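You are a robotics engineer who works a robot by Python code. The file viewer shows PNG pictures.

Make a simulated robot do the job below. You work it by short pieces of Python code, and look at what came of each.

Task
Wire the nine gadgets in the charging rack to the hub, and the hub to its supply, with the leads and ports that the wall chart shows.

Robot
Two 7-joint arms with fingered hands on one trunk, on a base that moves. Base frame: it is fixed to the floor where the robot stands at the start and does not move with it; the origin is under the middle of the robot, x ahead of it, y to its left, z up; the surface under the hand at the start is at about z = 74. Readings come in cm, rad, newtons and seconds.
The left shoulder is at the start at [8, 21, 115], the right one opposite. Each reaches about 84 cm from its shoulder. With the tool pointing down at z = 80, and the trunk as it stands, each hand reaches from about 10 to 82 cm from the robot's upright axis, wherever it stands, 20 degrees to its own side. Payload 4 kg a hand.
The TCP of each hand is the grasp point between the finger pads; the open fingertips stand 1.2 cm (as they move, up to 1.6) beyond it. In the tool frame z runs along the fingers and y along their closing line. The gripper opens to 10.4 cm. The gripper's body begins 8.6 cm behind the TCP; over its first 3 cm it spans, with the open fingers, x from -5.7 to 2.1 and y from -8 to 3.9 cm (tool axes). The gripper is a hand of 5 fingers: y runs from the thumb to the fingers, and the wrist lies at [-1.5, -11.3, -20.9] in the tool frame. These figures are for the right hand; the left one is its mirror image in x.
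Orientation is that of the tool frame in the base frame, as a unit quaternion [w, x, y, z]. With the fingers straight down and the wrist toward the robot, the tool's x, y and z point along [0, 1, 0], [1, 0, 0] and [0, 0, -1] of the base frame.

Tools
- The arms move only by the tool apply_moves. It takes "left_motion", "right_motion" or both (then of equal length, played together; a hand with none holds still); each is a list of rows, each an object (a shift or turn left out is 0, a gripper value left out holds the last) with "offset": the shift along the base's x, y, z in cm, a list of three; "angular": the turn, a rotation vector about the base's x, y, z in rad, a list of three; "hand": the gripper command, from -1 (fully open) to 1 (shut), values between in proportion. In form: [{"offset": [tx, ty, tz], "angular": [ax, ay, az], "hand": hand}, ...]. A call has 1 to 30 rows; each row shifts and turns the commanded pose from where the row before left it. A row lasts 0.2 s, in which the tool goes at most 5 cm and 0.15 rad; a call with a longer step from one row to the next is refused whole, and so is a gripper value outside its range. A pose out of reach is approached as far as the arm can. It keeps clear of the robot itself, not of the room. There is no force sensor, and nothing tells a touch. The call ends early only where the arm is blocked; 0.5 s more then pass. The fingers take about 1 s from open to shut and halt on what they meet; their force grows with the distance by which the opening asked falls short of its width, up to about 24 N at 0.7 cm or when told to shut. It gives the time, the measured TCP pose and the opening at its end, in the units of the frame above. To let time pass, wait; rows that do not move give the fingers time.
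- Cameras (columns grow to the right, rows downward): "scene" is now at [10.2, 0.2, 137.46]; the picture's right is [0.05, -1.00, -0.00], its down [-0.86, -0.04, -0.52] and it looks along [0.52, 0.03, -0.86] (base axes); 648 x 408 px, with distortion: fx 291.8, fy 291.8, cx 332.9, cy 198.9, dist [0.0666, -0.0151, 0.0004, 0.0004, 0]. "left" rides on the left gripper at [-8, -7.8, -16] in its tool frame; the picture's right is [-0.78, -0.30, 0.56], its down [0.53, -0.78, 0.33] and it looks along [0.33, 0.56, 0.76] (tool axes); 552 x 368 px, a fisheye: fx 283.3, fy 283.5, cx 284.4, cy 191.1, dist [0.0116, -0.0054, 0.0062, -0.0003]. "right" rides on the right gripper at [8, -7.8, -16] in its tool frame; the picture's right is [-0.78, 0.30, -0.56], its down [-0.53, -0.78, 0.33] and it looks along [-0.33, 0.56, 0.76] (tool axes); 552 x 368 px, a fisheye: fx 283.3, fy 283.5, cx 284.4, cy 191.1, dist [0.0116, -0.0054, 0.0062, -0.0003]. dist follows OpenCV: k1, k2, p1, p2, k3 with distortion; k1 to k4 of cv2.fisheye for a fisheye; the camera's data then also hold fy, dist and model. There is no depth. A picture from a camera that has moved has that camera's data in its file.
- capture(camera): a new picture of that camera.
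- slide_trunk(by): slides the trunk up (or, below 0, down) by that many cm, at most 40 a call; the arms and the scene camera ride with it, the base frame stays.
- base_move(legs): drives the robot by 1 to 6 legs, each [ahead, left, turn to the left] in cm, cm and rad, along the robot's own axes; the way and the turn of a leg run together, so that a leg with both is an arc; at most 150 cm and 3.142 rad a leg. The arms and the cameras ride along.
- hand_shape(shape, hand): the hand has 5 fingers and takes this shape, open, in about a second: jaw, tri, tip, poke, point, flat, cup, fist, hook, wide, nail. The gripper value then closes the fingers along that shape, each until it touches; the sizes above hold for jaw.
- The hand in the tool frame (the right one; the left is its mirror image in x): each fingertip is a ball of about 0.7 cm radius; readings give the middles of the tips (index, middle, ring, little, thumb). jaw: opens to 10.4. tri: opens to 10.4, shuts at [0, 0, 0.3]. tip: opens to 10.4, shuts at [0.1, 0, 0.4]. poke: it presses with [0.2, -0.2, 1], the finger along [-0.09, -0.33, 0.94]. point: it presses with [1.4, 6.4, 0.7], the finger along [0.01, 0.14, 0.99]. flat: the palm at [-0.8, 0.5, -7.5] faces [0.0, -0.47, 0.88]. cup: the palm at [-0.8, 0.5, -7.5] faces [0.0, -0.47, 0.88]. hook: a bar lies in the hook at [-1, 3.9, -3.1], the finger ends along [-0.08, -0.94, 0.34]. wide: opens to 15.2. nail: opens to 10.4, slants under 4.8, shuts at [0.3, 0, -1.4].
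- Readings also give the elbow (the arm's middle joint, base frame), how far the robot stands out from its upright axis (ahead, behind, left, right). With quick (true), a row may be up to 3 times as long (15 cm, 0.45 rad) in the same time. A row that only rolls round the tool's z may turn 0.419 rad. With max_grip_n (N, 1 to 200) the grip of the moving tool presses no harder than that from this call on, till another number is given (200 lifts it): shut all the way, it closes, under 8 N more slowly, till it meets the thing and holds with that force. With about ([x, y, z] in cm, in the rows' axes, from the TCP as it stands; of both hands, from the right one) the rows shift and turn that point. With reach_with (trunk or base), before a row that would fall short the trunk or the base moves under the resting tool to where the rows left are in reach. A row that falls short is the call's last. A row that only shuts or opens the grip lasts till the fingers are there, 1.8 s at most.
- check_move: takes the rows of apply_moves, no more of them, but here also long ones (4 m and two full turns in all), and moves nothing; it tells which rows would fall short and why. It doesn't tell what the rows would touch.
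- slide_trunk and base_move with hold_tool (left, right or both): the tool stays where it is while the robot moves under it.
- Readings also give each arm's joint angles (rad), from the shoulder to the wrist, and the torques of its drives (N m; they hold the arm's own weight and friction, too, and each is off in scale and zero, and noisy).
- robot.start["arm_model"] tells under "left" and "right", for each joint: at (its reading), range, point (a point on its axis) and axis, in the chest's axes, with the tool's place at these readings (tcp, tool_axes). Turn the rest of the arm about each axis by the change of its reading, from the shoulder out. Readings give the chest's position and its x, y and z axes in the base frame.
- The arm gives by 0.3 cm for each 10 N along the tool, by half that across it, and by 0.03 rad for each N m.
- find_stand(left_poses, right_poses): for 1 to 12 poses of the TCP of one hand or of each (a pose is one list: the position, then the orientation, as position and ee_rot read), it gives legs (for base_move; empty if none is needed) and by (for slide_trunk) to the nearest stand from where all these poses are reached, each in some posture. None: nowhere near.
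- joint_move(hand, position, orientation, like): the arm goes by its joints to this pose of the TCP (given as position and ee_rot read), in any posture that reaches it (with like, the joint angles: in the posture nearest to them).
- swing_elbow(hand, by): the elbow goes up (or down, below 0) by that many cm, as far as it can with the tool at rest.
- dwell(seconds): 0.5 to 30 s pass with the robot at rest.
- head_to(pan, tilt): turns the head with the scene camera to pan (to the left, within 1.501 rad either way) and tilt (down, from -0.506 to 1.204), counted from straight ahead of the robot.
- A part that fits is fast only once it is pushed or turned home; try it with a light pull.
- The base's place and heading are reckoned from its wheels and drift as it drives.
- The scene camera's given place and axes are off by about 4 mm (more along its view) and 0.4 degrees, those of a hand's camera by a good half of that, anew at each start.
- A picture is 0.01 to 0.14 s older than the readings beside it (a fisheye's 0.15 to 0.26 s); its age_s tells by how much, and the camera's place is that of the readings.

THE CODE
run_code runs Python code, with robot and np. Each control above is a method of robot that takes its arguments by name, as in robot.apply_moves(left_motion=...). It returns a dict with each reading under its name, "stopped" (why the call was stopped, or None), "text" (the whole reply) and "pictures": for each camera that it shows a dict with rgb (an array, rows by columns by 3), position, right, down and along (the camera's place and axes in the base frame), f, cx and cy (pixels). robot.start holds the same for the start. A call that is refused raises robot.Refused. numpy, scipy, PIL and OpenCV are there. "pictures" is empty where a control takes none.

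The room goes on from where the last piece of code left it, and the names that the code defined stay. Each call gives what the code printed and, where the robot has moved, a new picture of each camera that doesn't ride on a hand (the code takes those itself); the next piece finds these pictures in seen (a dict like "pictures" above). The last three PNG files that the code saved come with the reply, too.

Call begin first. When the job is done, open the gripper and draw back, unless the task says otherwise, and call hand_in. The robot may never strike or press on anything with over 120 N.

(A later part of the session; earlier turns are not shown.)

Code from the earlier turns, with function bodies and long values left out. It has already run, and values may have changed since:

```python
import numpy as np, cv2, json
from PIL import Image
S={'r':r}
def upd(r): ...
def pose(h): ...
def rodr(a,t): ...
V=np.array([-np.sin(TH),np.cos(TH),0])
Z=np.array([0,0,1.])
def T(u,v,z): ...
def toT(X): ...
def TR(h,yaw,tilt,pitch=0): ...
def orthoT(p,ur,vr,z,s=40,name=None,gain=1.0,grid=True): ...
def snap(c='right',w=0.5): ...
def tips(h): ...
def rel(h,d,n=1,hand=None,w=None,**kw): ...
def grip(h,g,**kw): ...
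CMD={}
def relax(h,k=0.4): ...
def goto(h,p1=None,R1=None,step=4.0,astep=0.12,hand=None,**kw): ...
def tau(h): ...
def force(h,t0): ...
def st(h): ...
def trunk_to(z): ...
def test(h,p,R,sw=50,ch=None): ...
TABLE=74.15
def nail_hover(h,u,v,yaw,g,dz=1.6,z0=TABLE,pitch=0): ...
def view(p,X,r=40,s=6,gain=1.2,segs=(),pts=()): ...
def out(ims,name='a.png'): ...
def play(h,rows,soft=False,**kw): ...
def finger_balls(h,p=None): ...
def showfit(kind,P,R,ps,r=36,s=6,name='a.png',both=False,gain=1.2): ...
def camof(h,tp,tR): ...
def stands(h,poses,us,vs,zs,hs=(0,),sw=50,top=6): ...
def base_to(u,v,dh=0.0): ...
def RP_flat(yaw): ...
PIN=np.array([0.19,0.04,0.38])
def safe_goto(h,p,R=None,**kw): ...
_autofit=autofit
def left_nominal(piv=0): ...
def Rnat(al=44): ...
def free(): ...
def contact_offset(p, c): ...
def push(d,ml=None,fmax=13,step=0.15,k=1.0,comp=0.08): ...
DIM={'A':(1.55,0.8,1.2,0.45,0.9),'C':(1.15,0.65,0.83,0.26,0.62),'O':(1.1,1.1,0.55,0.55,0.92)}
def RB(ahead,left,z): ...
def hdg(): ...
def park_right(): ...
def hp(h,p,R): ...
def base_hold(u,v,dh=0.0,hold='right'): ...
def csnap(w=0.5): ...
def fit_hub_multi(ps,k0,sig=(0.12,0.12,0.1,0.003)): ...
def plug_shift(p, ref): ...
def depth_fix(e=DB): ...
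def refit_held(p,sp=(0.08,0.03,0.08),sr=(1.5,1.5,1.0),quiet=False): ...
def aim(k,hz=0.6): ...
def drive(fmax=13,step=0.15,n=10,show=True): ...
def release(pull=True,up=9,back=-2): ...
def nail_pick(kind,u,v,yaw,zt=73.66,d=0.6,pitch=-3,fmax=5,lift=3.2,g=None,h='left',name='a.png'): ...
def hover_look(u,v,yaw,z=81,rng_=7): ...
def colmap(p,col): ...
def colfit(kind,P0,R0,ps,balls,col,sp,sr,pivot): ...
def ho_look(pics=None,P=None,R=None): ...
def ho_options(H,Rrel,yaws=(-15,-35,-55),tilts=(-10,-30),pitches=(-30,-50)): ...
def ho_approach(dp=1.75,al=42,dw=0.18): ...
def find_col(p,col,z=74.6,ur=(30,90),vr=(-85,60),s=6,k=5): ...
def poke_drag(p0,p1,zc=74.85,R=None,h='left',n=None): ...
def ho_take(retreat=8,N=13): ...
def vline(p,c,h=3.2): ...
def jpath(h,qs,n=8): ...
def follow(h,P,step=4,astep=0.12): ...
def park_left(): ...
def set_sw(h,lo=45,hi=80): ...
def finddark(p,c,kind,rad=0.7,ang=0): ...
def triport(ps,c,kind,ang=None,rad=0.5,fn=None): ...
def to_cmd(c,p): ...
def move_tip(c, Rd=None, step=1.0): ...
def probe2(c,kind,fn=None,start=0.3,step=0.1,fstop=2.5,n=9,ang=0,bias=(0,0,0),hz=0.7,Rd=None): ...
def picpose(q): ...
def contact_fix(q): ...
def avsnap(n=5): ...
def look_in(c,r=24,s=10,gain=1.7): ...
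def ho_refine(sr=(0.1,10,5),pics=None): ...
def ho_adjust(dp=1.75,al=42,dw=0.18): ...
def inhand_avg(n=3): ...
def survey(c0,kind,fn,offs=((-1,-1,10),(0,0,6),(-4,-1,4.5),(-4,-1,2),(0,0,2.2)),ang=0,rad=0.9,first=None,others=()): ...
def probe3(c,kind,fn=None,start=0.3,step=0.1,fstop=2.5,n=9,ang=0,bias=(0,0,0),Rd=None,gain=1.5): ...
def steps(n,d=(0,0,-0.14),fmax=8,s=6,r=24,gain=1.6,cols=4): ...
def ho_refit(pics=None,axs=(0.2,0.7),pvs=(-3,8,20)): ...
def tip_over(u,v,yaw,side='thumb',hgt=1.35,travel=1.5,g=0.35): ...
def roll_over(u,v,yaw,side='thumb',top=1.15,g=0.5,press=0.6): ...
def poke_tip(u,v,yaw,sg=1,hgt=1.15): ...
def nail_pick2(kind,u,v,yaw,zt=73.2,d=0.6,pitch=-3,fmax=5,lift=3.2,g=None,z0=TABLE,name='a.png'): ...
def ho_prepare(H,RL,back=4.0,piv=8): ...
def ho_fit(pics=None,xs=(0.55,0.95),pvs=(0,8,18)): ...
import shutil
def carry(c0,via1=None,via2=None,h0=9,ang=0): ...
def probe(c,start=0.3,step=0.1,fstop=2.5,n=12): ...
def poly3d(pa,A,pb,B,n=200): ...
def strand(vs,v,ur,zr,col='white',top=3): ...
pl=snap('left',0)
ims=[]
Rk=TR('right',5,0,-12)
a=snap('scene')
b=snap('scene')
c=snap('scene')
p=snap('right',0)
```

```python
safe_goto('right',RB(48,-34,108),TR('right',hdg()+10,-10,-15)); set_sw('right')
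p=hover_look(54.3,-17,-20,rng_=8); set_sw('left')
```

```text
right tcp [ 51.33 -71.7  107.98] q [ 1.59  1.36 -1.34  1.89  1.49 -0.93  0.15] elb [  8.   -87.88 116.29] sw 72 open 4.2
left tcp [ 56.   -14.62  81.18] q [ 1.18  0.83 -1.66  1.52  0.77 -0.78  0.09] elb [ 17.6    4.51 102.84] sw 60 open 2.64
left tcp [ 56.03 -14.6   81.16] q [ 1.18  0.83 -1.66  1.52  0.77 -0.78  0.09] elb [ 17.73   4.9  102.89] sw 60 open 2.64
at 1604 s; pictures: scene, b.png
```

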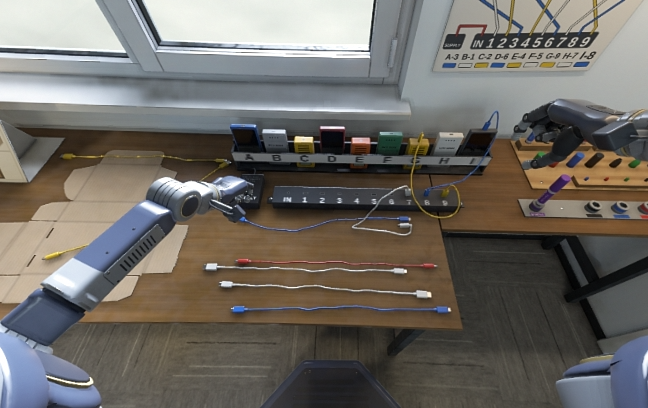

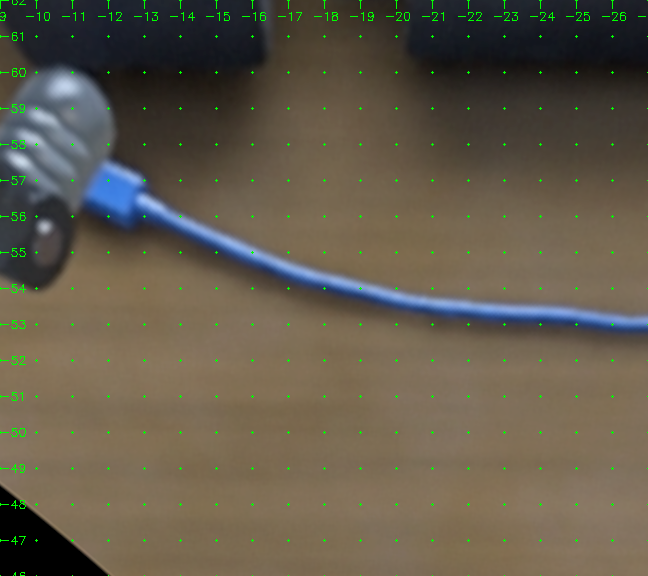

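```python
def cable_pick(u,v,yaw,lift=3.0,g=0.62,zt=73.25):
    h='left'; nail_hover(h,u,v,yaw,g,dz=1.6,z0=zt+0.5,pitch=-3); upd(robot.dwell(seconds=0.5)); relax(h,0.3)
    rel(h,(0,0,zt-CMD[h][0][2]),4); p0=snap(h); print('lag',round(pose(h)[0][2]-CMD[h][0][2],2),'grip',grip(h,1.0,max_grip_n=5)); rel(h,(0,0,lift),4); p2=snap(h)
    out([view(p,p['tool'][0]-p['tool'][1][:,2],60,3,1.3) for p in (p0,p2)],'b.png')
cable_pick(53.9,-19.3,-12,lift=5)
goto('left',T(50.3,-9.5,79),TR('left',8,0,-3),step=1,astep=0.06); goto('left',T(50.3,-12,73.9),step=0.8); grip('left',0.6,max_grip_n=200); rel('left',(0,0,8),4)
p=hover_look(54,-57.5,0,rng_=9); shutil.copy('b.png','c.png'); set_sw('left'); p=snap('scene'); orthoT(p,(36,70),(-70,10),74.5,12,'a.png',gain=1.1)
```

```text
lag -0.03 grip 0.01
left tcp [ 54.95 -54.53  81.15] q [-0.42  0.89 -1.09  0.9   0.07 -1.25  1.35] elb [ 32.39 -24.53 103.32] sw 49 open 2.02
left tcp [ 54.92 -54.53  81.14] q [-0.42  0.89 -1.09  0.9   0.07 -1.25  1.35] elb [ 32.39 -24.53 103.32] sw 49 open 2.02
at 1624 s; pictures: scene, b.png, c.png, a.png
```

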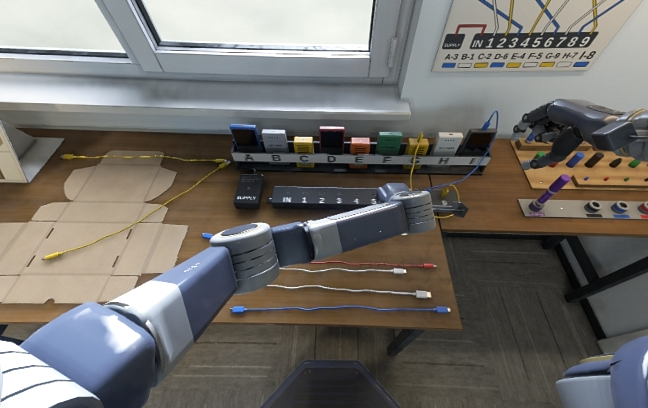

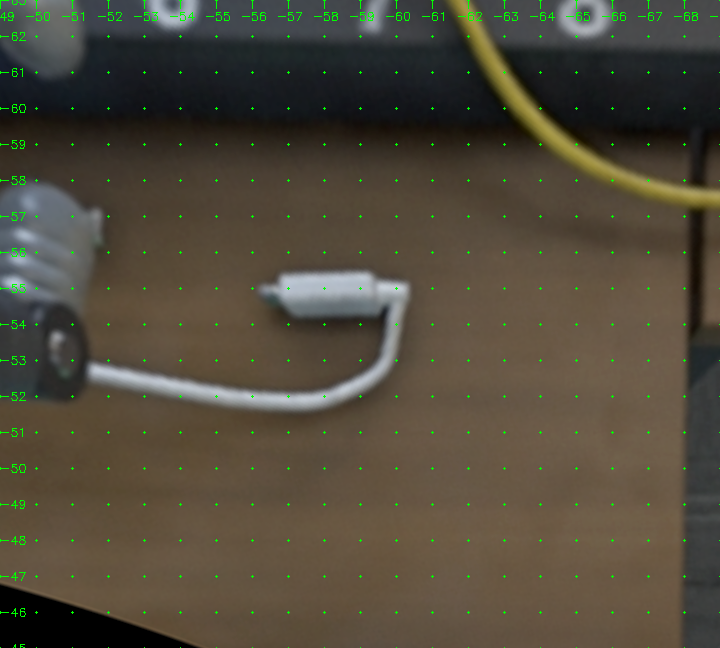

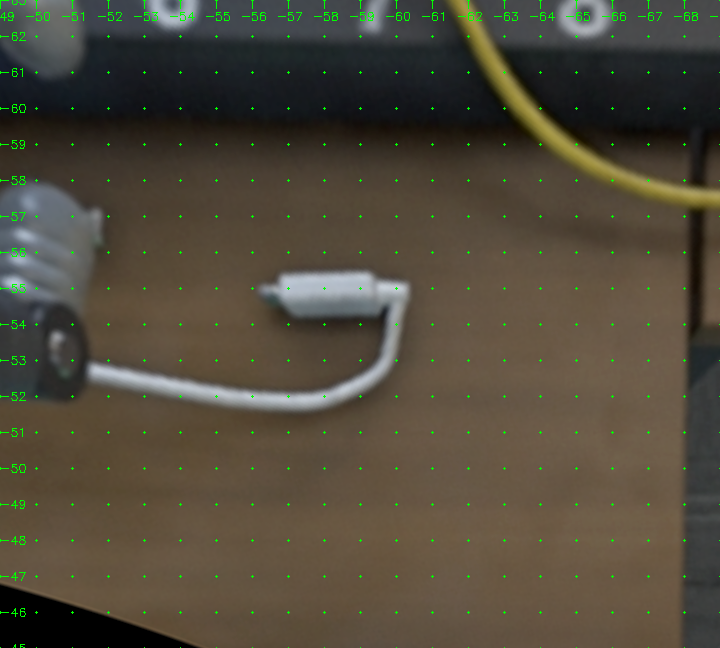

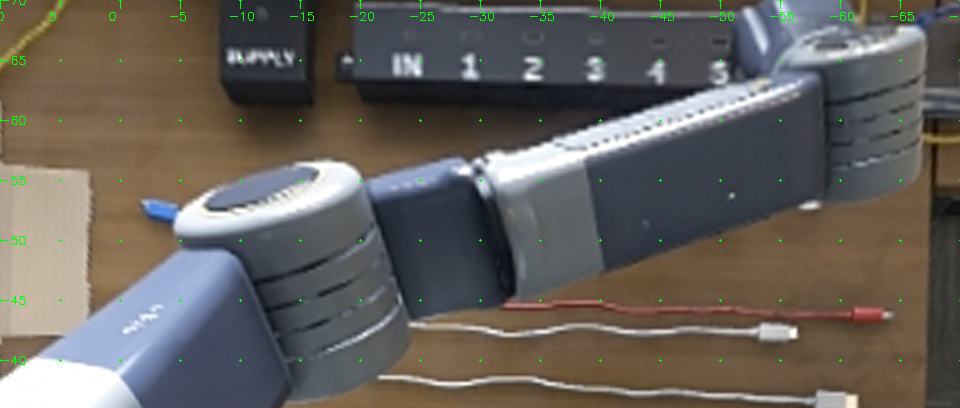

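```python
nail_pick('C',54.75,-56.75,0,zt=73.45,d=1.1,g=0.65,lift=3)
if S['r']['left_opening']>0.15:
    safe_goto('left',T(50.5,-48,78),TR('left',0,0,-3),step=1.2); safe_goto('left',T(50,-33,78),TR('left',15,0,-3),step=1.2); set_sw('left'); p=snap('left'); Image.fromarray(p['rgb']).resize((828,552),Image.LANCZOS).save('b.png')
```

```text
touch: lag -0.18 0.12 [-2.53  0.97  3.98] [75.01 74.98]
grip 0.32
lifted, opening 0.32
left tcp [ 49.9  -33.08  77.91] q [ 0.4   0.88 -1.86  1.54  0.15 -1.41  1.75] elb [ 31.93  -5.83 104.29] sw 69 open 0.32
at 1640 s; pictures: scene, a.png, b.png
```

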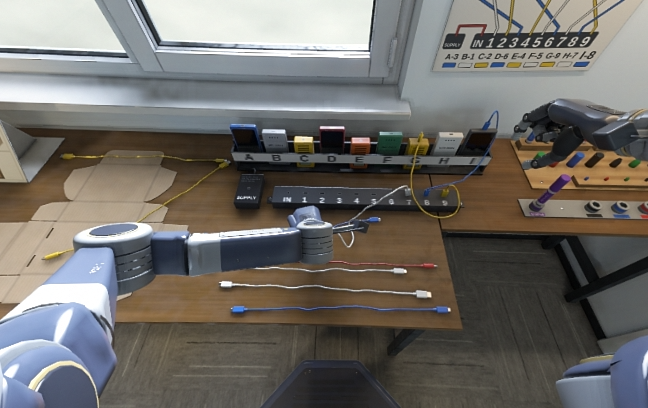

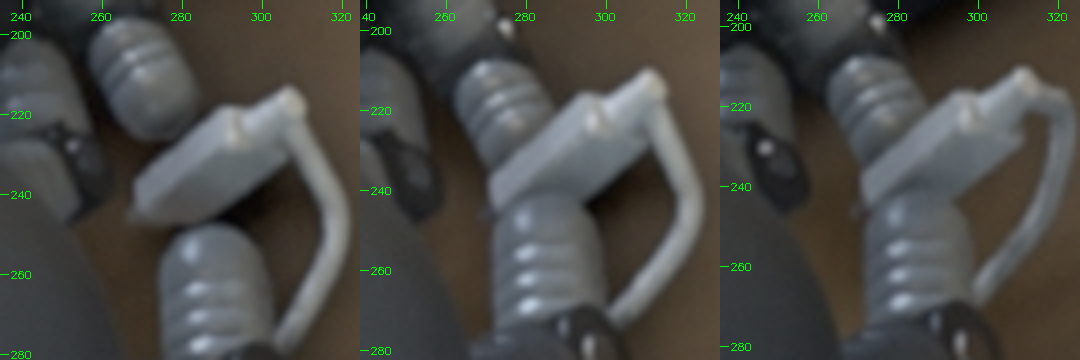

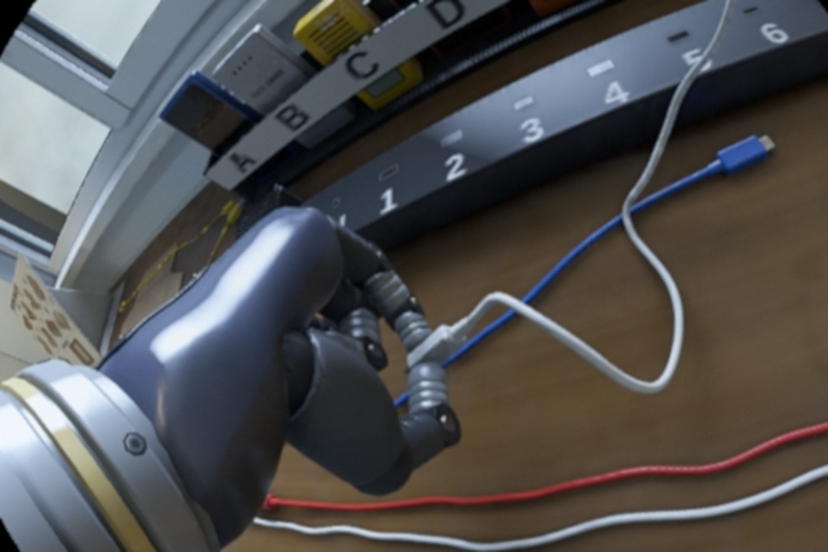

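```python
ims=[]
for v_ in (-27,-23.5,-21.5):
    safe_goto('left',T(49,v_,79),TR('left',20,0,-3),step=1); p=snap('left'); ims.append(p['rgb'][:300,230:]); print(S['r']['left_opening'])
out([cv2.resize(i,None,fx=1.4,fy=1.4,interpolation=cv2.INTER_CUBIC) for i in ims])
```

```text
0.32
0.32
0.32
at 1645 s; pictures: scene, a.png
```

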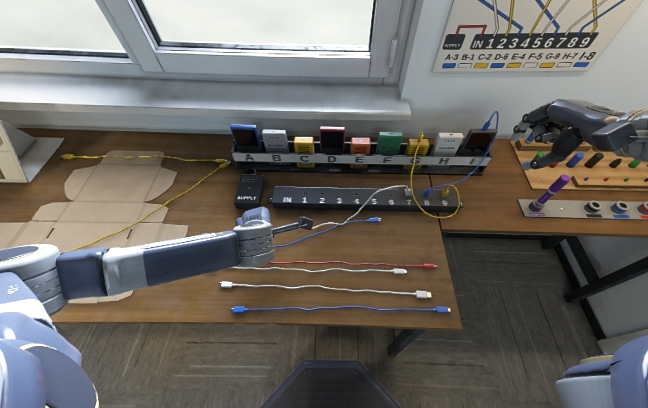

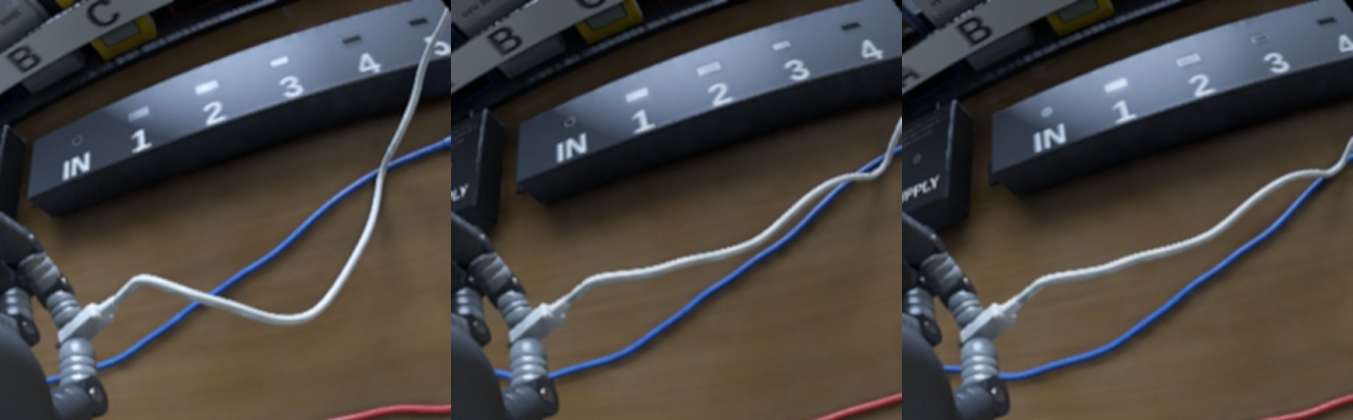

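```python
safe_goto('left',T(54.3,-22.5,78),TR('left',8,0,-3),step=1); safe_goto('left',T(54.3,-23,73.7),step=0.8); grip('left',0.6,max_grip_n=200); rel('left',(0,0,5),4)
p=hover_look(54.3,-22.5,5,rng_=8)
```

```text
left tcp [ 55.17 -19.36  81.04] q [ 0.85  1.16 -2.02  1.64  0.33 -0.96  1.45] elb [ 28.15   5.14 111.44] sw 89 open 2.01
at 1653 s; pictures: scene, b.png
```

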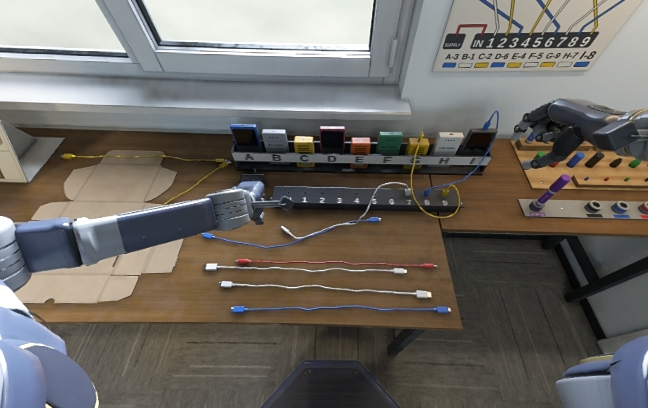

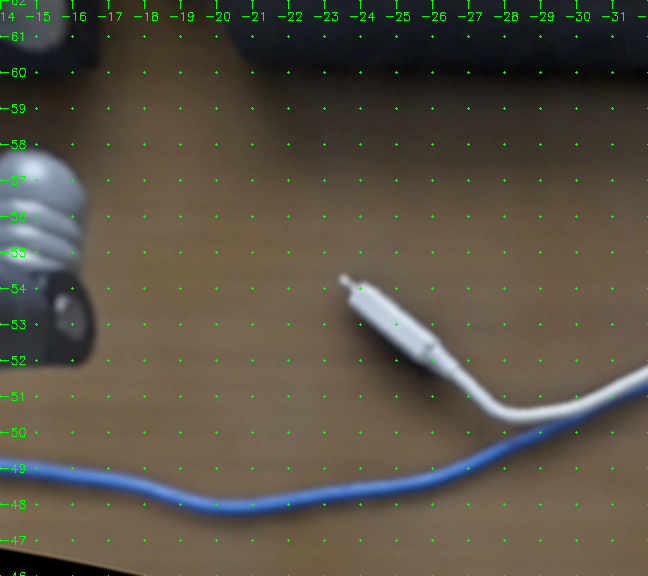

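```python
set_sw('left'); upd(robot.hand_shape(shape='poke',hand='left')); upd(robot.dwell(seconds=0.6))
poke_tip(52.95,-24.85,-41)
p=hover_look(54,-24.5,-35)
```

```text
left tcp [ 55.17 -19.39  81.04] q [ 0.96  0.88 -1.8   1.63  0.23 -1.04  1.11] elb [ 22.9    3.58 104.04] sw 65 open 2.01
[ 51.93 -23.98  75.33]
[ 52.69 -24.72  75.58]
[ 53.51 -25.29  75.48]
left tcp [ 56.72 -22.73  80.81] q [ 0.68  1.48 -2.31  1.46  0.79 -0.2   0.91] elb [ 33.47   3.19 121.65] sw 121 open 0.0
at 1667 s; pictures: scene, a.png, b.png
```

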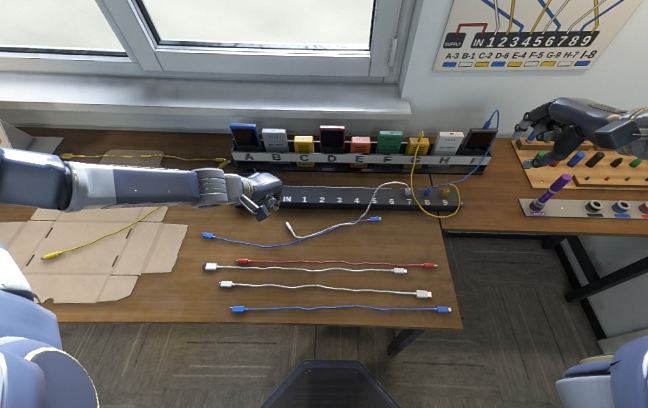

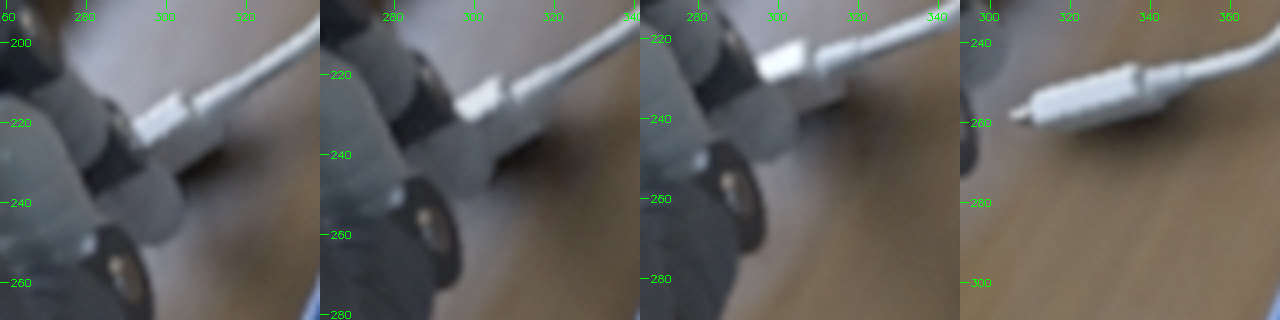

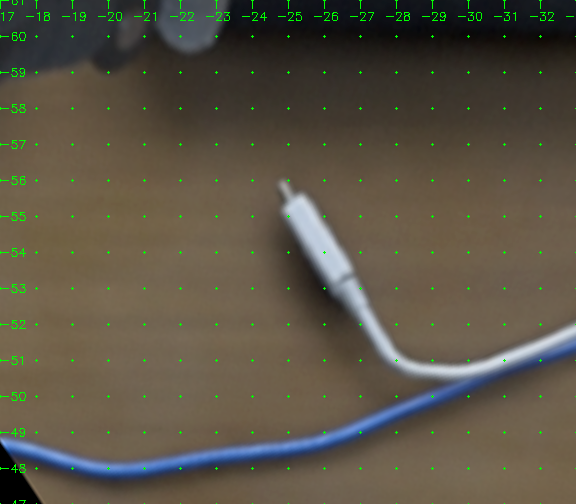

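```python
def poke_tip(u,v,yaw,sg=1,hgt=1.3,hyaw=None,n2=4):
    R=TR('left',yaw if hyaw is None else hyaw,0,-15); f=np.array(S['r']['left_fingertips'][0]); y=RP_flat(yaw)[:,1]*sg; t=T(u,v,TABLE+hgt)-1.35*y-R@f
    safe_goto('left',t+Z*3,R); safe_goto('left',t,R,step=0.8); a=snap('left'); print(tips('left')[0])
    play('left',[{'offset':(y*0.25).tolist()}]*2+[{'offset':(y*0.25+Z*0.1).tolist()}]*2); b=snap('left'); print(tips('left')[0])
    play('left',[{'offset':(y*0.25-Z*0.05).tolist()}]*n2); c=snap('left'); print(tips('left')[0]); rel('left',(0,0,4),3); d=snap('left')
    out([view(q,T(u,v,74.5),40,4,1.3) for q in (a,b,c,d)])
set_sw('left'); poke_tip(54.3,-25.8,-57,sg=-1,hyaw=-15)
p=hover_look(54,-23.5,-25)
```

```text
left tcp [ 56.68 -22.72  80.82] q [ 0.96  0.8  -1.56  1.46  0.89 -0.8  -0.12] elb [ 21.96   2.   102.13] sw 57 open 0.0
[ 55.01 -26.88  75.51]
[ 54.35 -26.05  75.6 ]
[ 53.91 -25.24  75.44]
left tcp [ 55.96 -21.37  80.95] q [ 1.03  0.69 -1.53  1.54  0.65 -0.87  0.07] elb [19.22  0.6  99.83] sw 49 open 0.0
at 1679 s; pictures: scene, a.png, b.png
```

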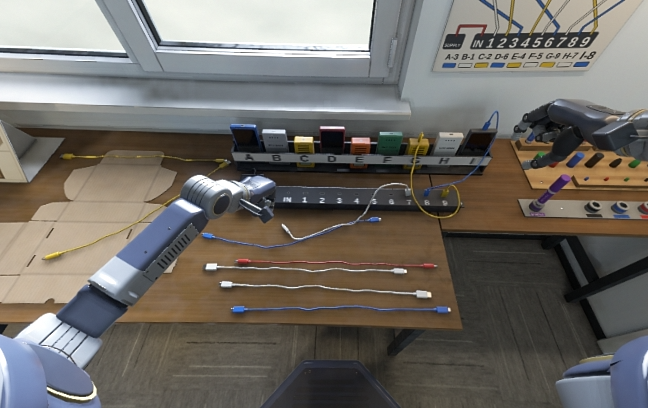

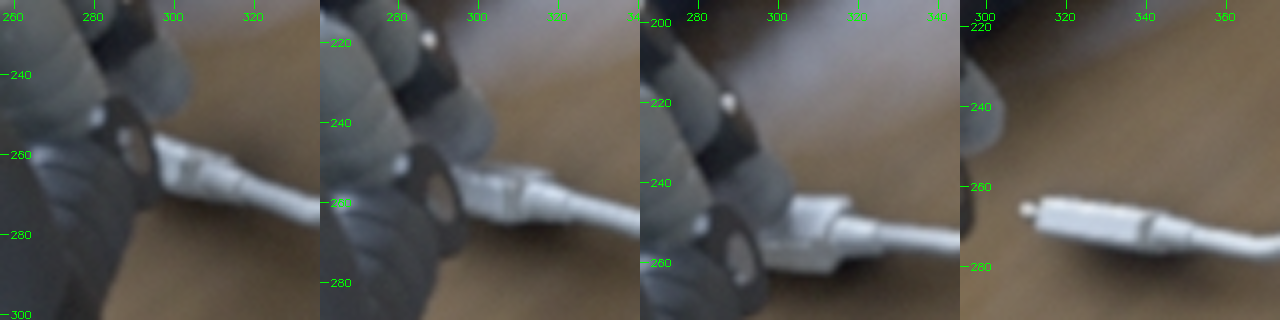

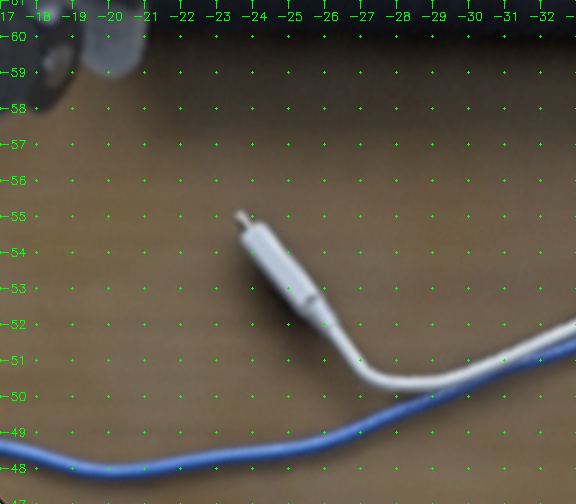

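```python
upd(robot.hand_shape(shape='nail',hand='left')); grip('left',0.6,max_grip_n=200)
nail_pick('C',53.3,-25.0,-38,zt=73.45,d=0,g=0.6,lift=4)
if S['r']['left_opening']>0.15:
    safe_goto('left',T(52,-30,88),TR('left',10,0,-10),step=1.5); base_to(3,-52); st('left')
    for tg,yw_,pt in [((50,-58,108),30,-25),((43,-58,97),45,-15),((44,-51,83),25,-5),((49,-43,75),0,-3)]: print(test('left',T(*tg),TR('left',yw_,0,pt),sw=65))
```

```text
touch: lag 0.11 -0.04 [-0.17  0.    0.07] [74.88 74.81]
grip 0.43
lifted, opening 0.26
base (array([  2.42, -51.9 ]), np.float64(-0.0028623279155293724))
left tcp [ 51.81 -44.11  88.1 ] q [ 0.54  0.41 -1.29  1.81 -0.28 -1.45  0.97] elb [ 19.7  -23.24  95.33] sw 26 open 0.25
(True, array([-0.82,  0.84, -0.29,  1.47, -0.99, -1.99,  0.98]), 0.02, 12)
(True, array([-1.25,  0.68,  0.24,  1.39, -1.19, -2.01,  1.28]), 0.0, -9)
(True, array([ 0.15,  0.9 , -1.76,  1.64,  0.22, -1.8 ,  1.99]), 0.21, 65)
(True, array([ 0.75,  0.78, -1.99,  1.58,  0.01, -1.07,  1.42]), 0.57, 65)
at 1694 s; pictures: scene, a.png
```

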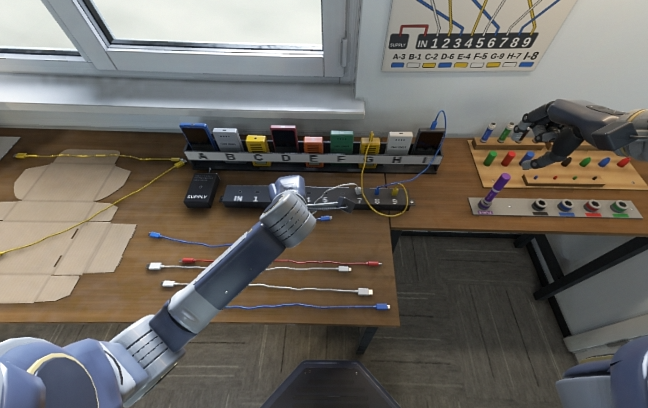

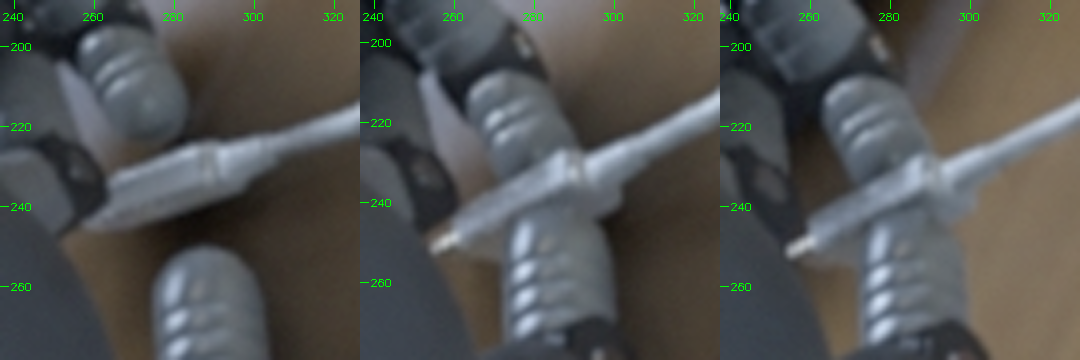

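```python
set_sw('left',55,85)
for tg in [(48,-60,108),(40,-60,100),(35,-58,90),(38,-52,82)]:
    for yw_,tl,pt in [(10,-25,-25),(0,-30,-10),(-10,-20,-10),(20,-35,-30)]:
        r=test('left',T(*tg),TR('left',yw_,tl,pt),sw=70); print(tg,yw_,tl,pt,r[0],r[2],r[3],r[1])
```

```text
left tcp [ 51.81 -44.11  88.06] q [ 0.58  0.93 -1.76  1.81  0.09 -1.5   1.51] elb [ 30.05 -15.95 105.48] sw 65 open 0.27
(48, -60, 108) 10 -25 -25 True 0.09 70 [-0.01  1.23 -1.44  1.93  0.11 -1.92  1.96]
(48, -60, 108) 0 -30 -10 True 0.52 70 [ 0.27  1.29 -1.36  1.99  0.52 -1.49  1.8 ]
(48, -60, 108) -10 -20 -10 True 0.54 70 [ 0.26  1.32 -1.31  1.93  0.64 -1.47  1.51]
(48, -60, 108) 20 -35 -30 True 0.03 45 [-0.22  0.85 -1.19  1.86 -0.5  -1.98  1.84]
(40, -60, 100) 10 -25 -25 True 0.09 37 [-0.11  0.6  -1.42  2.   -0.57 -1.92  1.73]
(40, -60, 100) 0 -30 -10 True 0.41 69 [ 0.26  1.1  -1.69  2.16  0.18 -1.57  2.04]
(40, -60, 100) -10 -20 -10 True 0.44 70 [ 0.25  1.15 -1.62  2.13  0.33 -1.54  1.77]
(40, -60, 100) 20 -35 -30 True 0.08 26 [-0.32  0.44 -1.22  1.87 -0.91 -1.92  1.88]
(35, -58, 90) 10 -25 -25 True 0.05 46 [ 0.07  0.63 -1.98  1.9  -0.54 -1.95  2.2 ]
(35, -58, 90) 0 -30 -10 True 0.41 70 [ 0.33  0.98 -2.16  2.11 -0.17 -1.51  2.34]
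(35, -58, 90) -10 -20 -10 True 0.45 70 [ 0.34  1.   -2.07  2.12 -0.04 -1.45  2.02]
(35, -58, 90) 20 -35 -30 True 0.06 27 [ 0.02  0.35 -1.81  1.74 -0.91 -1.95  2.26]
(38, -52, 82) 10 -25 -25 True 0.19 70 [ 0.24  0.84 -2.38  1.79 -0.38 -1.79  2.62]
(38, -52, 82) 0 -30 -10 True 0.13 70 [ 0.78  0.89 -2.43  1.95 -0.45 -1.11  2.32]
(38, -52, 82) -10 -20 -10 True 0.22 70 [ 0.77  0.91 -2.35  1.97 -0.3  -1.06  1.97]
(38, -52, 82) 20 -35 -30 True 0.07 56 [ 0.2   0.65 -2.28  1.64 -0.53 -1.94  2.76]
at 1696 s; pictures: scene
```

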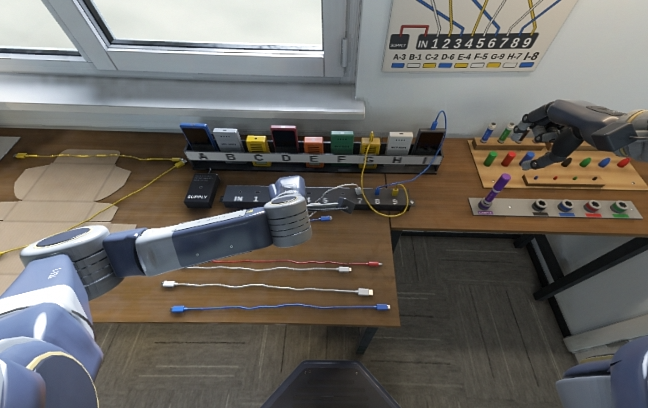

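```python
Rk=TR('left',0,-25,-10); ims=[]
for tg,R_ in [((44,-57,100),Rk),((34,-59,98),Rk),((32,-57,88),Rk),((39,-51,81),TR('left',-10,-15,-5)),((47,-43,78),TR('left',-10,0,-3))]:
    safe_goto('left',T(*tg),R_,step=1.5,astep=0.07); p=snap('left'); ims.append(cv2.resize(p['rgb'][:340,200:],None,fx=1.2,fy=1.2,interpolation=cv2.INTER_CUBIC)); print(S['r']['left_opening'])
ims.append(ims[0]*0); out([ims[:3],ims[3:]]); st('left')
```

```text
0.27
0.3
0.3
0.3
0.3
left tcp [ 47.02 -42.87  77.98] q [ 0.56  1.26 -2.32  1.75  0.16 -0.95  1.84] elb [ 34.46 -14.15 114.86] sw 104 open 0.3
at 1710 s; pictures: scene, a.png
```

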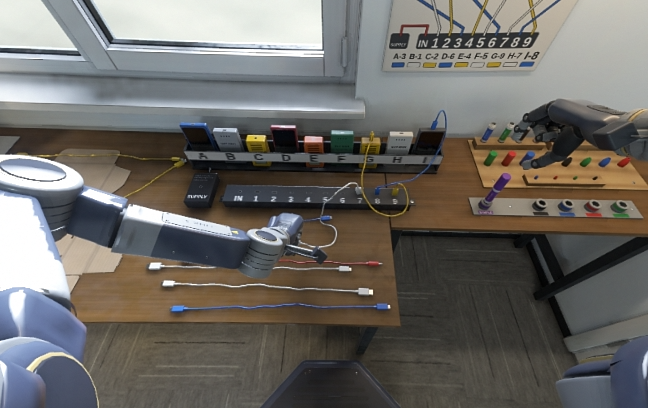

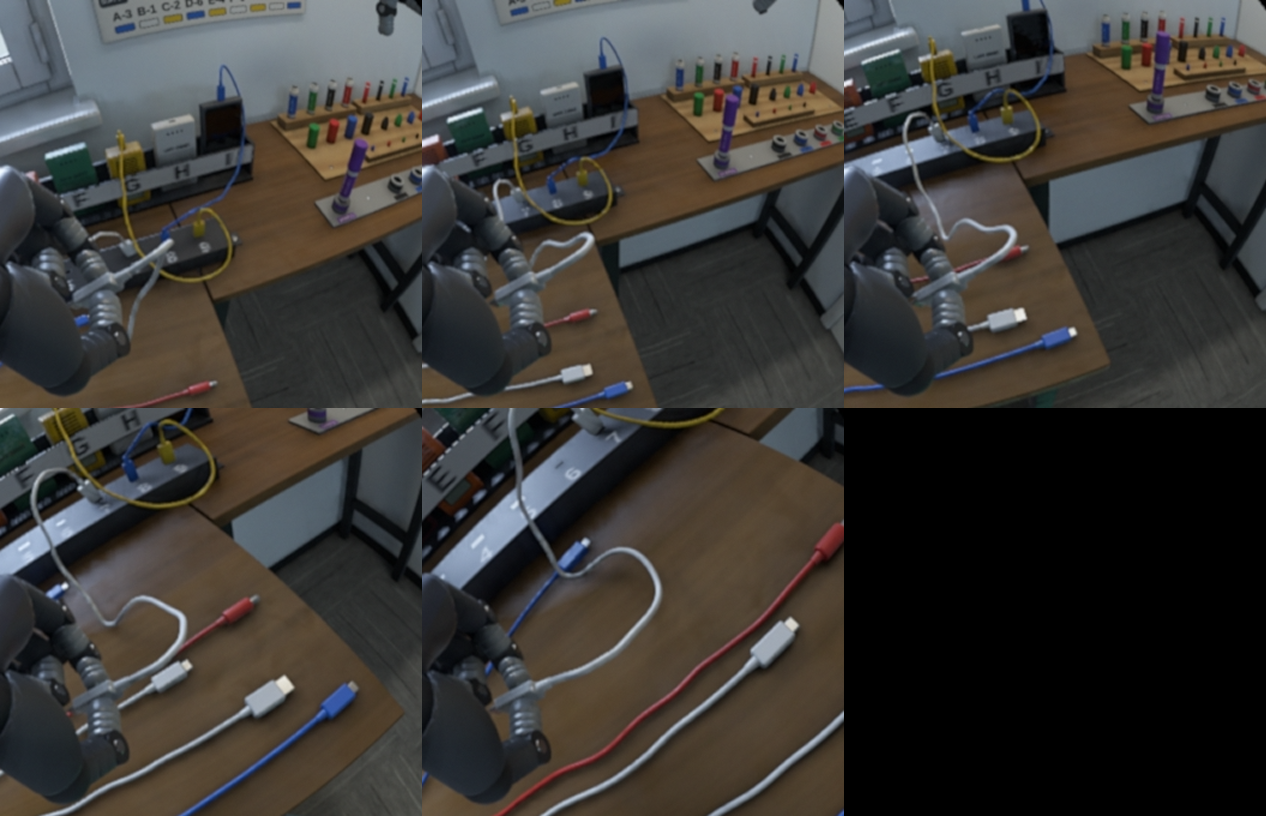

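```python
set_sw('left'); safe_goto('left',T(49.5,-41.5,76.5),TR('left',-5,0,-3),step=1); safe_goto('left',T(49.5,-41.5,74.0),step=0.8); grip('left',0.5,max_grip_n=200); rel('left',(0,0,5),4)
p=hover_look(49.8,-40,-5,rng_=9)
```

```text
left tcp [ 47.06 -42.85  77.98] q [ 0.97  0.73 -2.    1.74  0.04 -1.02  1.09] elb [ 20.91 -12.31 101.25] sw 57 open 0.3
left tcp [ 51.09 -37.13  80.9 ] q [ 1.03  0.84 -1.89  1.74  0.21 -1.    1.01] elb [ 20.85 -10.54 103.58] sw 63 open 2.59
at 1719 s; pictures: scene, b.png
```

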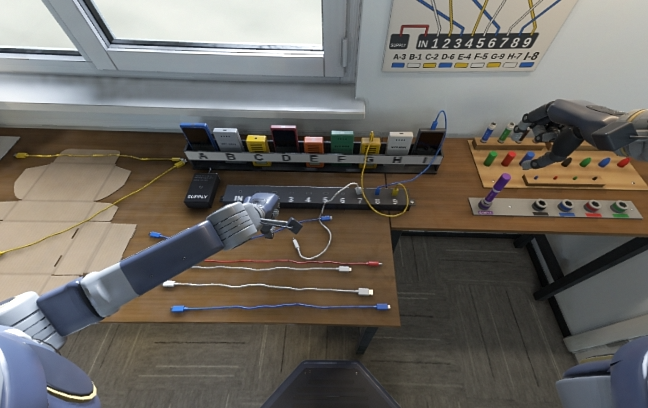

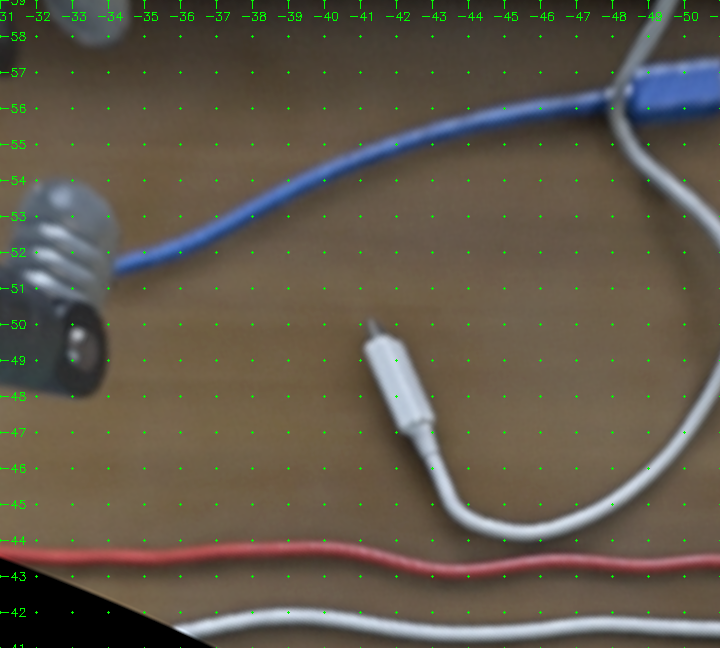

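```python
grip('right',0.6,max_grip_n=200); print(S['r']['right_fingertips'],S['r']['right_opening'])
park_left(); set_sw('left')
def Ronedge(yaw,al):
    a=RP_flat(yaw)[:,0]; Rp=np.stack([a,Z,np.cross(a,Z)],1); return Rp@Rnat(al).T,Rp
for al in (42,48,55):
    RR,Rp=Ronedge(-68,al); t=T(48,-42.2,74.95); print(al,test('right',t,RR,sw=60),[round(float((RR@np.array(f))[2]),2) for f in S['r']['right_fingertips']]); hp('right',t,RR)
```

```text
[[-0.05, 1.72, 0.36], [-0.96, -0.38, -4.72], [-2.59, -0.63, -5.47], [-3.67, -0.69, -6.19], [-0.01, -1.92, 0.26]] 1.85
left tcp [ 50.36 -19.08 102.25] q [ 1.33  1.2  -1.42  2.08  0.65 -1.43  0.96] elb [ 15.45  -3.29 111.75] sw 67 open 2.59
42 (True, array([-0.87,  0.45, -0.41,  0.87, -0.76, -1.48,  3.  ]), 0.0, 14) [-0.43, 2.47, 1.84, 1.47, -0.01]
right {'lit': [42, -47, 74], 'litk': [39, -48, 76], 'idxk': [45, -48, 81], 'thb': [44, -41, 82], 'wrist': [29, -37, 89], 'cam': [39, -37, 94]}
48 (True, array([-0.64,  0.57, -0.87,  0.87, -0.39, -1.58,  3.  ]), 0.0, 32) [-0.44, 2.89, 2.43, 2.19, -0.05]
right {'lit': [42, -47, 74], 'litk': [39, -48, 78], 'idxk': [45, -48, 82], 'thb': [45, -41, 82], 'wrist': [31, -36, 90], 'cam': [41, -37, 94]}
55 (True, array([-0.59,  0.66, -1.01,  0.85, -0.17, -1.63,  2.94]), 0.06, 40) [-0.43, 3.33, 3.08, 3.0, -0.09]
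right {'lit': [42, -47, 75], 'litk': [39, -48, 79], 'idxk': [46, -48, 82], 'thb': [45, -40, 82], 'wrist': [33, -36, 92], 'cam': [43, -36, 95]}
at 1722 s; pictures: scene
```

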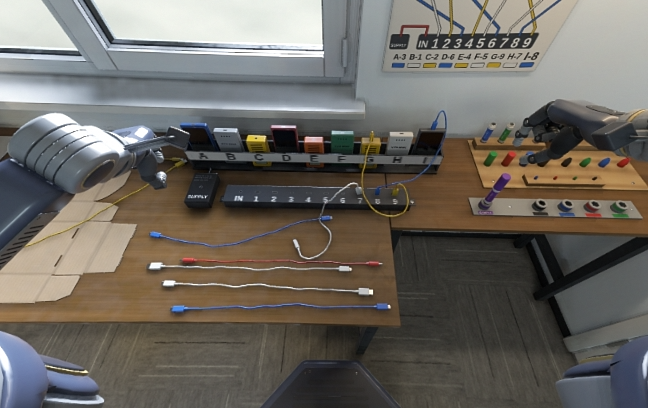

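```python
def Ronedge(yaw,al,roll=8):
    a=RP_flat(yaw)[:,0]; Rp=np.stack([a,Z,np.cross(a,Z)],1); return rodr(a,np.radians(-roll))@Rp@Rnat(al).T,Rp
RR,Rp=Ronedge(-68,48); print([round(float((RR@np.array(f))[2]),2) for f in S['r']['right_fingertips']]); t=T(48,-42.2,75.1)
stands('right',[(t,RR),(t+Z*8,RR)],[-2,3,8],[-40,-30,-20,-10],[113,123],hs=(0,-20,-40,-60),sw=45,top=14)
```

```text
[-0.2, 2.77, 2.24, 1.99, -0.31]
(0.87, 3, -10, 113, -60, array([-0.22,  0.71, -1.21,  1.17, -0.23, -0.9 ,  2.13]), 45)
(0.86, 8, -10, 113, -60, array([ 0.02,  0.63, -1.41,  1.38, -0.26, -0.96,  2.13]), 45)
(0.85, -2, -10, 113, -60, array([-0.43,  0.81, -1.07,  0.91, -0.21, -0.82,  2.15]), 46)
(0.8, -2, -10, 113, -40, array([ 0.13,  0.67, -1.3 ,  1.27, -0.28, -1.01,  2.2 ]), 45)
(0.76, 3, -10, 113, -40, array([ 0.38,  0.61, -1.51,  1.47, -0.31, -1.06,  2.21]), 45)
(0.72, 8, -10, 113, -40, array([ 0.65,  0.58, -1.76,  1.65, -0.36, -1.09,  2.23]), 45)
(0.71, -2, -10, 113, -20, array([ 0.83,  0.58, -1.63,  1.57, -0.35, -1.11,  2.23]), 44)
(0.7, 3, -20, 113, -60, array([-0.44,  0.7 , -1.23,  1.2 , -0.31, -1.11,  2.31]), 45)
(0.69, -2, -20, 113, -60, array([-0.63,  0.8 , -1.09,  0.94, -0.27, -1.01,  2.31]), 46)
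(0.64, 3, -10, 113, -20, array([ 1.11,  0.58, -1.91,  1.73, -0.4 , -1.14,  2.27]), 45)
(0.64, 8, -20, 113, -60, array([-0.23,  0.63, -1.43,  1.41, -0.34, -1.19,  2.32]), 45)
(0.62, -2, -20, 113, -40, array([-0.14,  0.68, -1.28,  1.25, -0.33, -1.21,  2.37]), 45)
(0.62, 8, -10, 123, -60, array([-0.11,  0.54, -1.35,  1.05, -0.51, -0.72,  2.38]), 44)
(0.59, 3, -10, 123, -60, array([-0.39,  0.64, -1.14,  0.81, -0.49, -0.66,  2.41]), 45)
at 1722 s; pictures: none, as the robot has not moved
```

```python
park_right(); base_to(2,-16,np.radians(-20)); trunk_to(116); set_sw('right',40,70)
print(test('right',t,RR,sw=45))
safe_goto('right',T(50,-44,92),TR('right',-20,0,-15)); st('right')
safe_goto('right',t+Z*7-2*RR[:,2],RR,step=2,astep=0.08); st('right'); set_sw('right',35,60); p=snap('right'); orthoT(p,(40,56),(-52,-34),75.0,36,'b.png',gain=1.2)
```

```text
base (array([  2.98, -15.69]), np.float64(-0.37586232791552937))
chest [5.3, -15.28, 116.0]
right tcp [ 36.74 -61.11  99.02] q [ 1.55  1.26 -1.37  1.99  1.3  -0.95  0.29] elb [ -8.91 -64.16 106.37] sw 69 open 1.87
(True, array([ 0.81,  0.55, -1.87,  1.6 , -0.47, -1.25,  2.46]), 0.54, 45)
right tcp [ 50.24 -43.71  92.01] q [ 0.64  1.13 -1.51  1.89  0.32 -1.38  1.18] elb [ 15.59 -62.2  103.16] sw 68 open 1.87
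right tcp [ 46.48 -42.61  83.57] q [ 0.89  0.47 -1.75  1.89 -0.44 -1.39  2.14] elb [  4.97 -52.44  89.34] sw 34 open 1.87
right tcp [ 46.38 -42.47  83.51] q [ 0.78  0.75 -1.87  1.89 -0.27 -1.49  2.41] elb [  9.54 -58.29  94.56] sw 54 open 1.87
at 1736 s; pictures: scene, b.png
```

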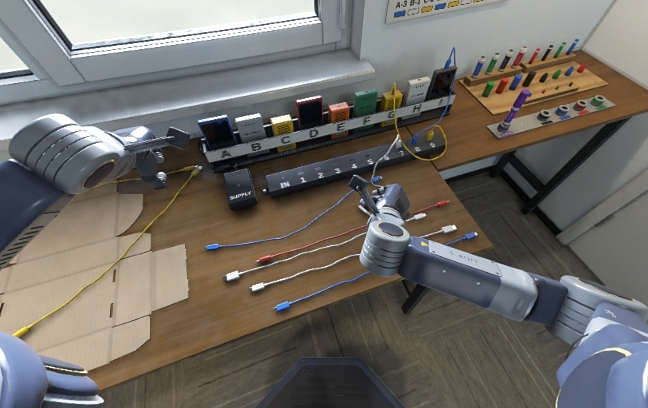

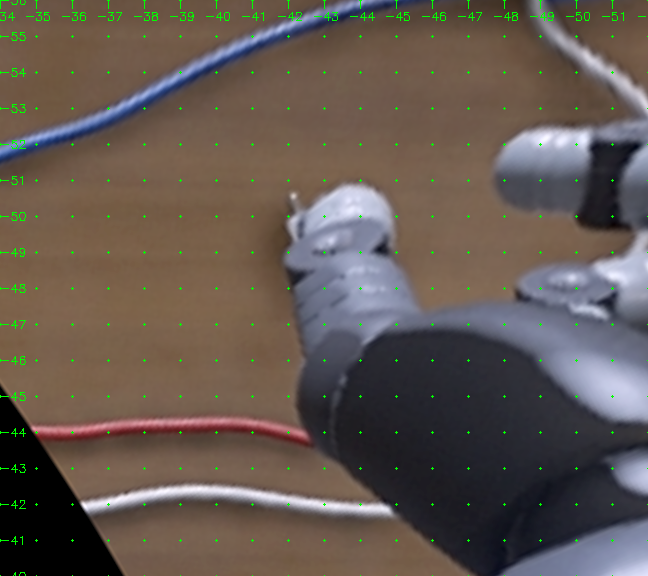

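```python
def locate_edge(kind,u,v,yaw,ps,sp=0.4,sy=6):
    _,Rp=Ronedge(yaw,48); P=T(u,v,TABLE+DIM[kind][0]/2)
    P,R=_autofit(kind,P,Rp,ps,finger_balls('right',ps[0]),sp=(sp,0.03,sp),sr=(4,sy,1),quiet=True,pivot=(-1.3,0,0))
    c=toT(P); a=toT(R[:,0]); yw=np.degrees(np.arctan2(-a[0],a[1])); print('plug at',c,'yaw %.1f score %.1f'%(yw,S['score']),'width dir',toT(R[:,1])); showfit(kind,P,R,ps,r=36,s=7); return c[0],c[1],yw
safe_goto('right',t+Z*4.5-4.5*Rp[:,0],RR,step=1.5); p=snap('right'); orthoT(p,(42,56),(-50,-36),75.0,36,'b.png',gain=1.2)
u,v,yw=locate_edge('C',49.9,-42.3,-68,[p])
```

```text
plug at [ 50.26 -42.2   74.72] yaw -67.4 score 26.5 width dir [-0.08  0.22  0.97]
at 1739 s; pictures: scene, b.png, a.png
```

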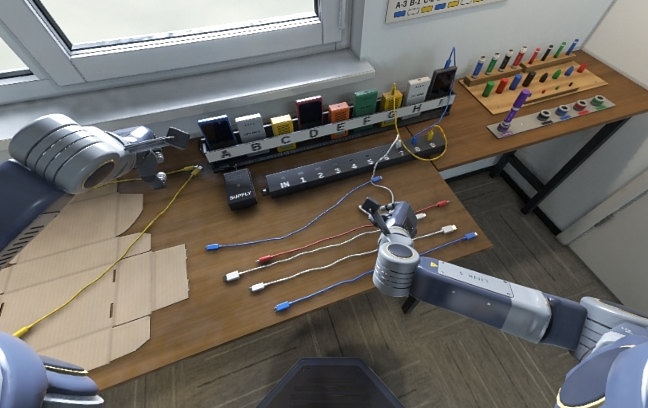

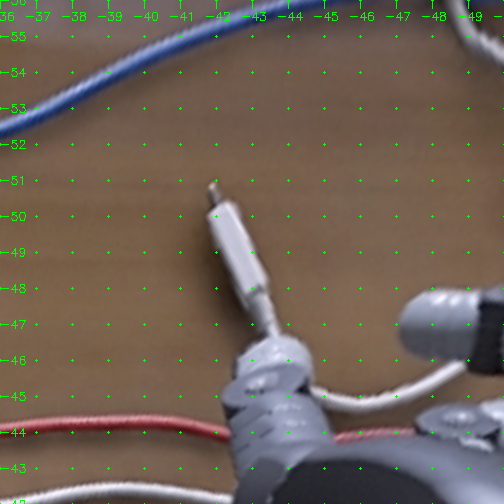

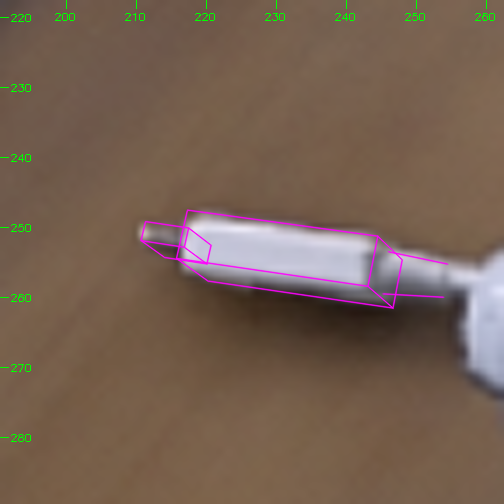

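```python
RR,Rp=Ronedge(yw,48,roll=11); X=T(u,v,TABLE+0.82)-1.6*Rp[:,0]+V*0.05; t=X-RR@PIN
d=camof('right',*CMD['right'])['position']-p['position']; print('CMD-pic',toT(d)); t=t+0.5*d
safe_goto('right',t+Z*2.5,RR,step=1.2,astep=0.05); rel('right',(0,0,-1.3),2); a=snap('right'); t0=tau('right'); log=[]
for i in range(6):
    rel('right',(0,0,-0.2)); upd(robot.dwell(seconds=0.5)); f=force('right',t0); log.append((f[2],tips('right')[0][2],tips('right')[1][2]))
    if f[2]>3: break
print(np.array(log).T); b=snap('right'); out([view(k,k['tool'][0],45,6,1.2) for k in (a,b)])
```

```text
CMD-pic [-0.15  0.02 -0.07]
[[ 0.28  0.18 -0.41 -0.22  1.29  5.53]
 [76.02 75.77 75.6  75.43 75.24 75.34]
 [75.73 75.48 75.31 75.14 74.92 75.19]]
at 1748 s; pictures: scene, a.png
```

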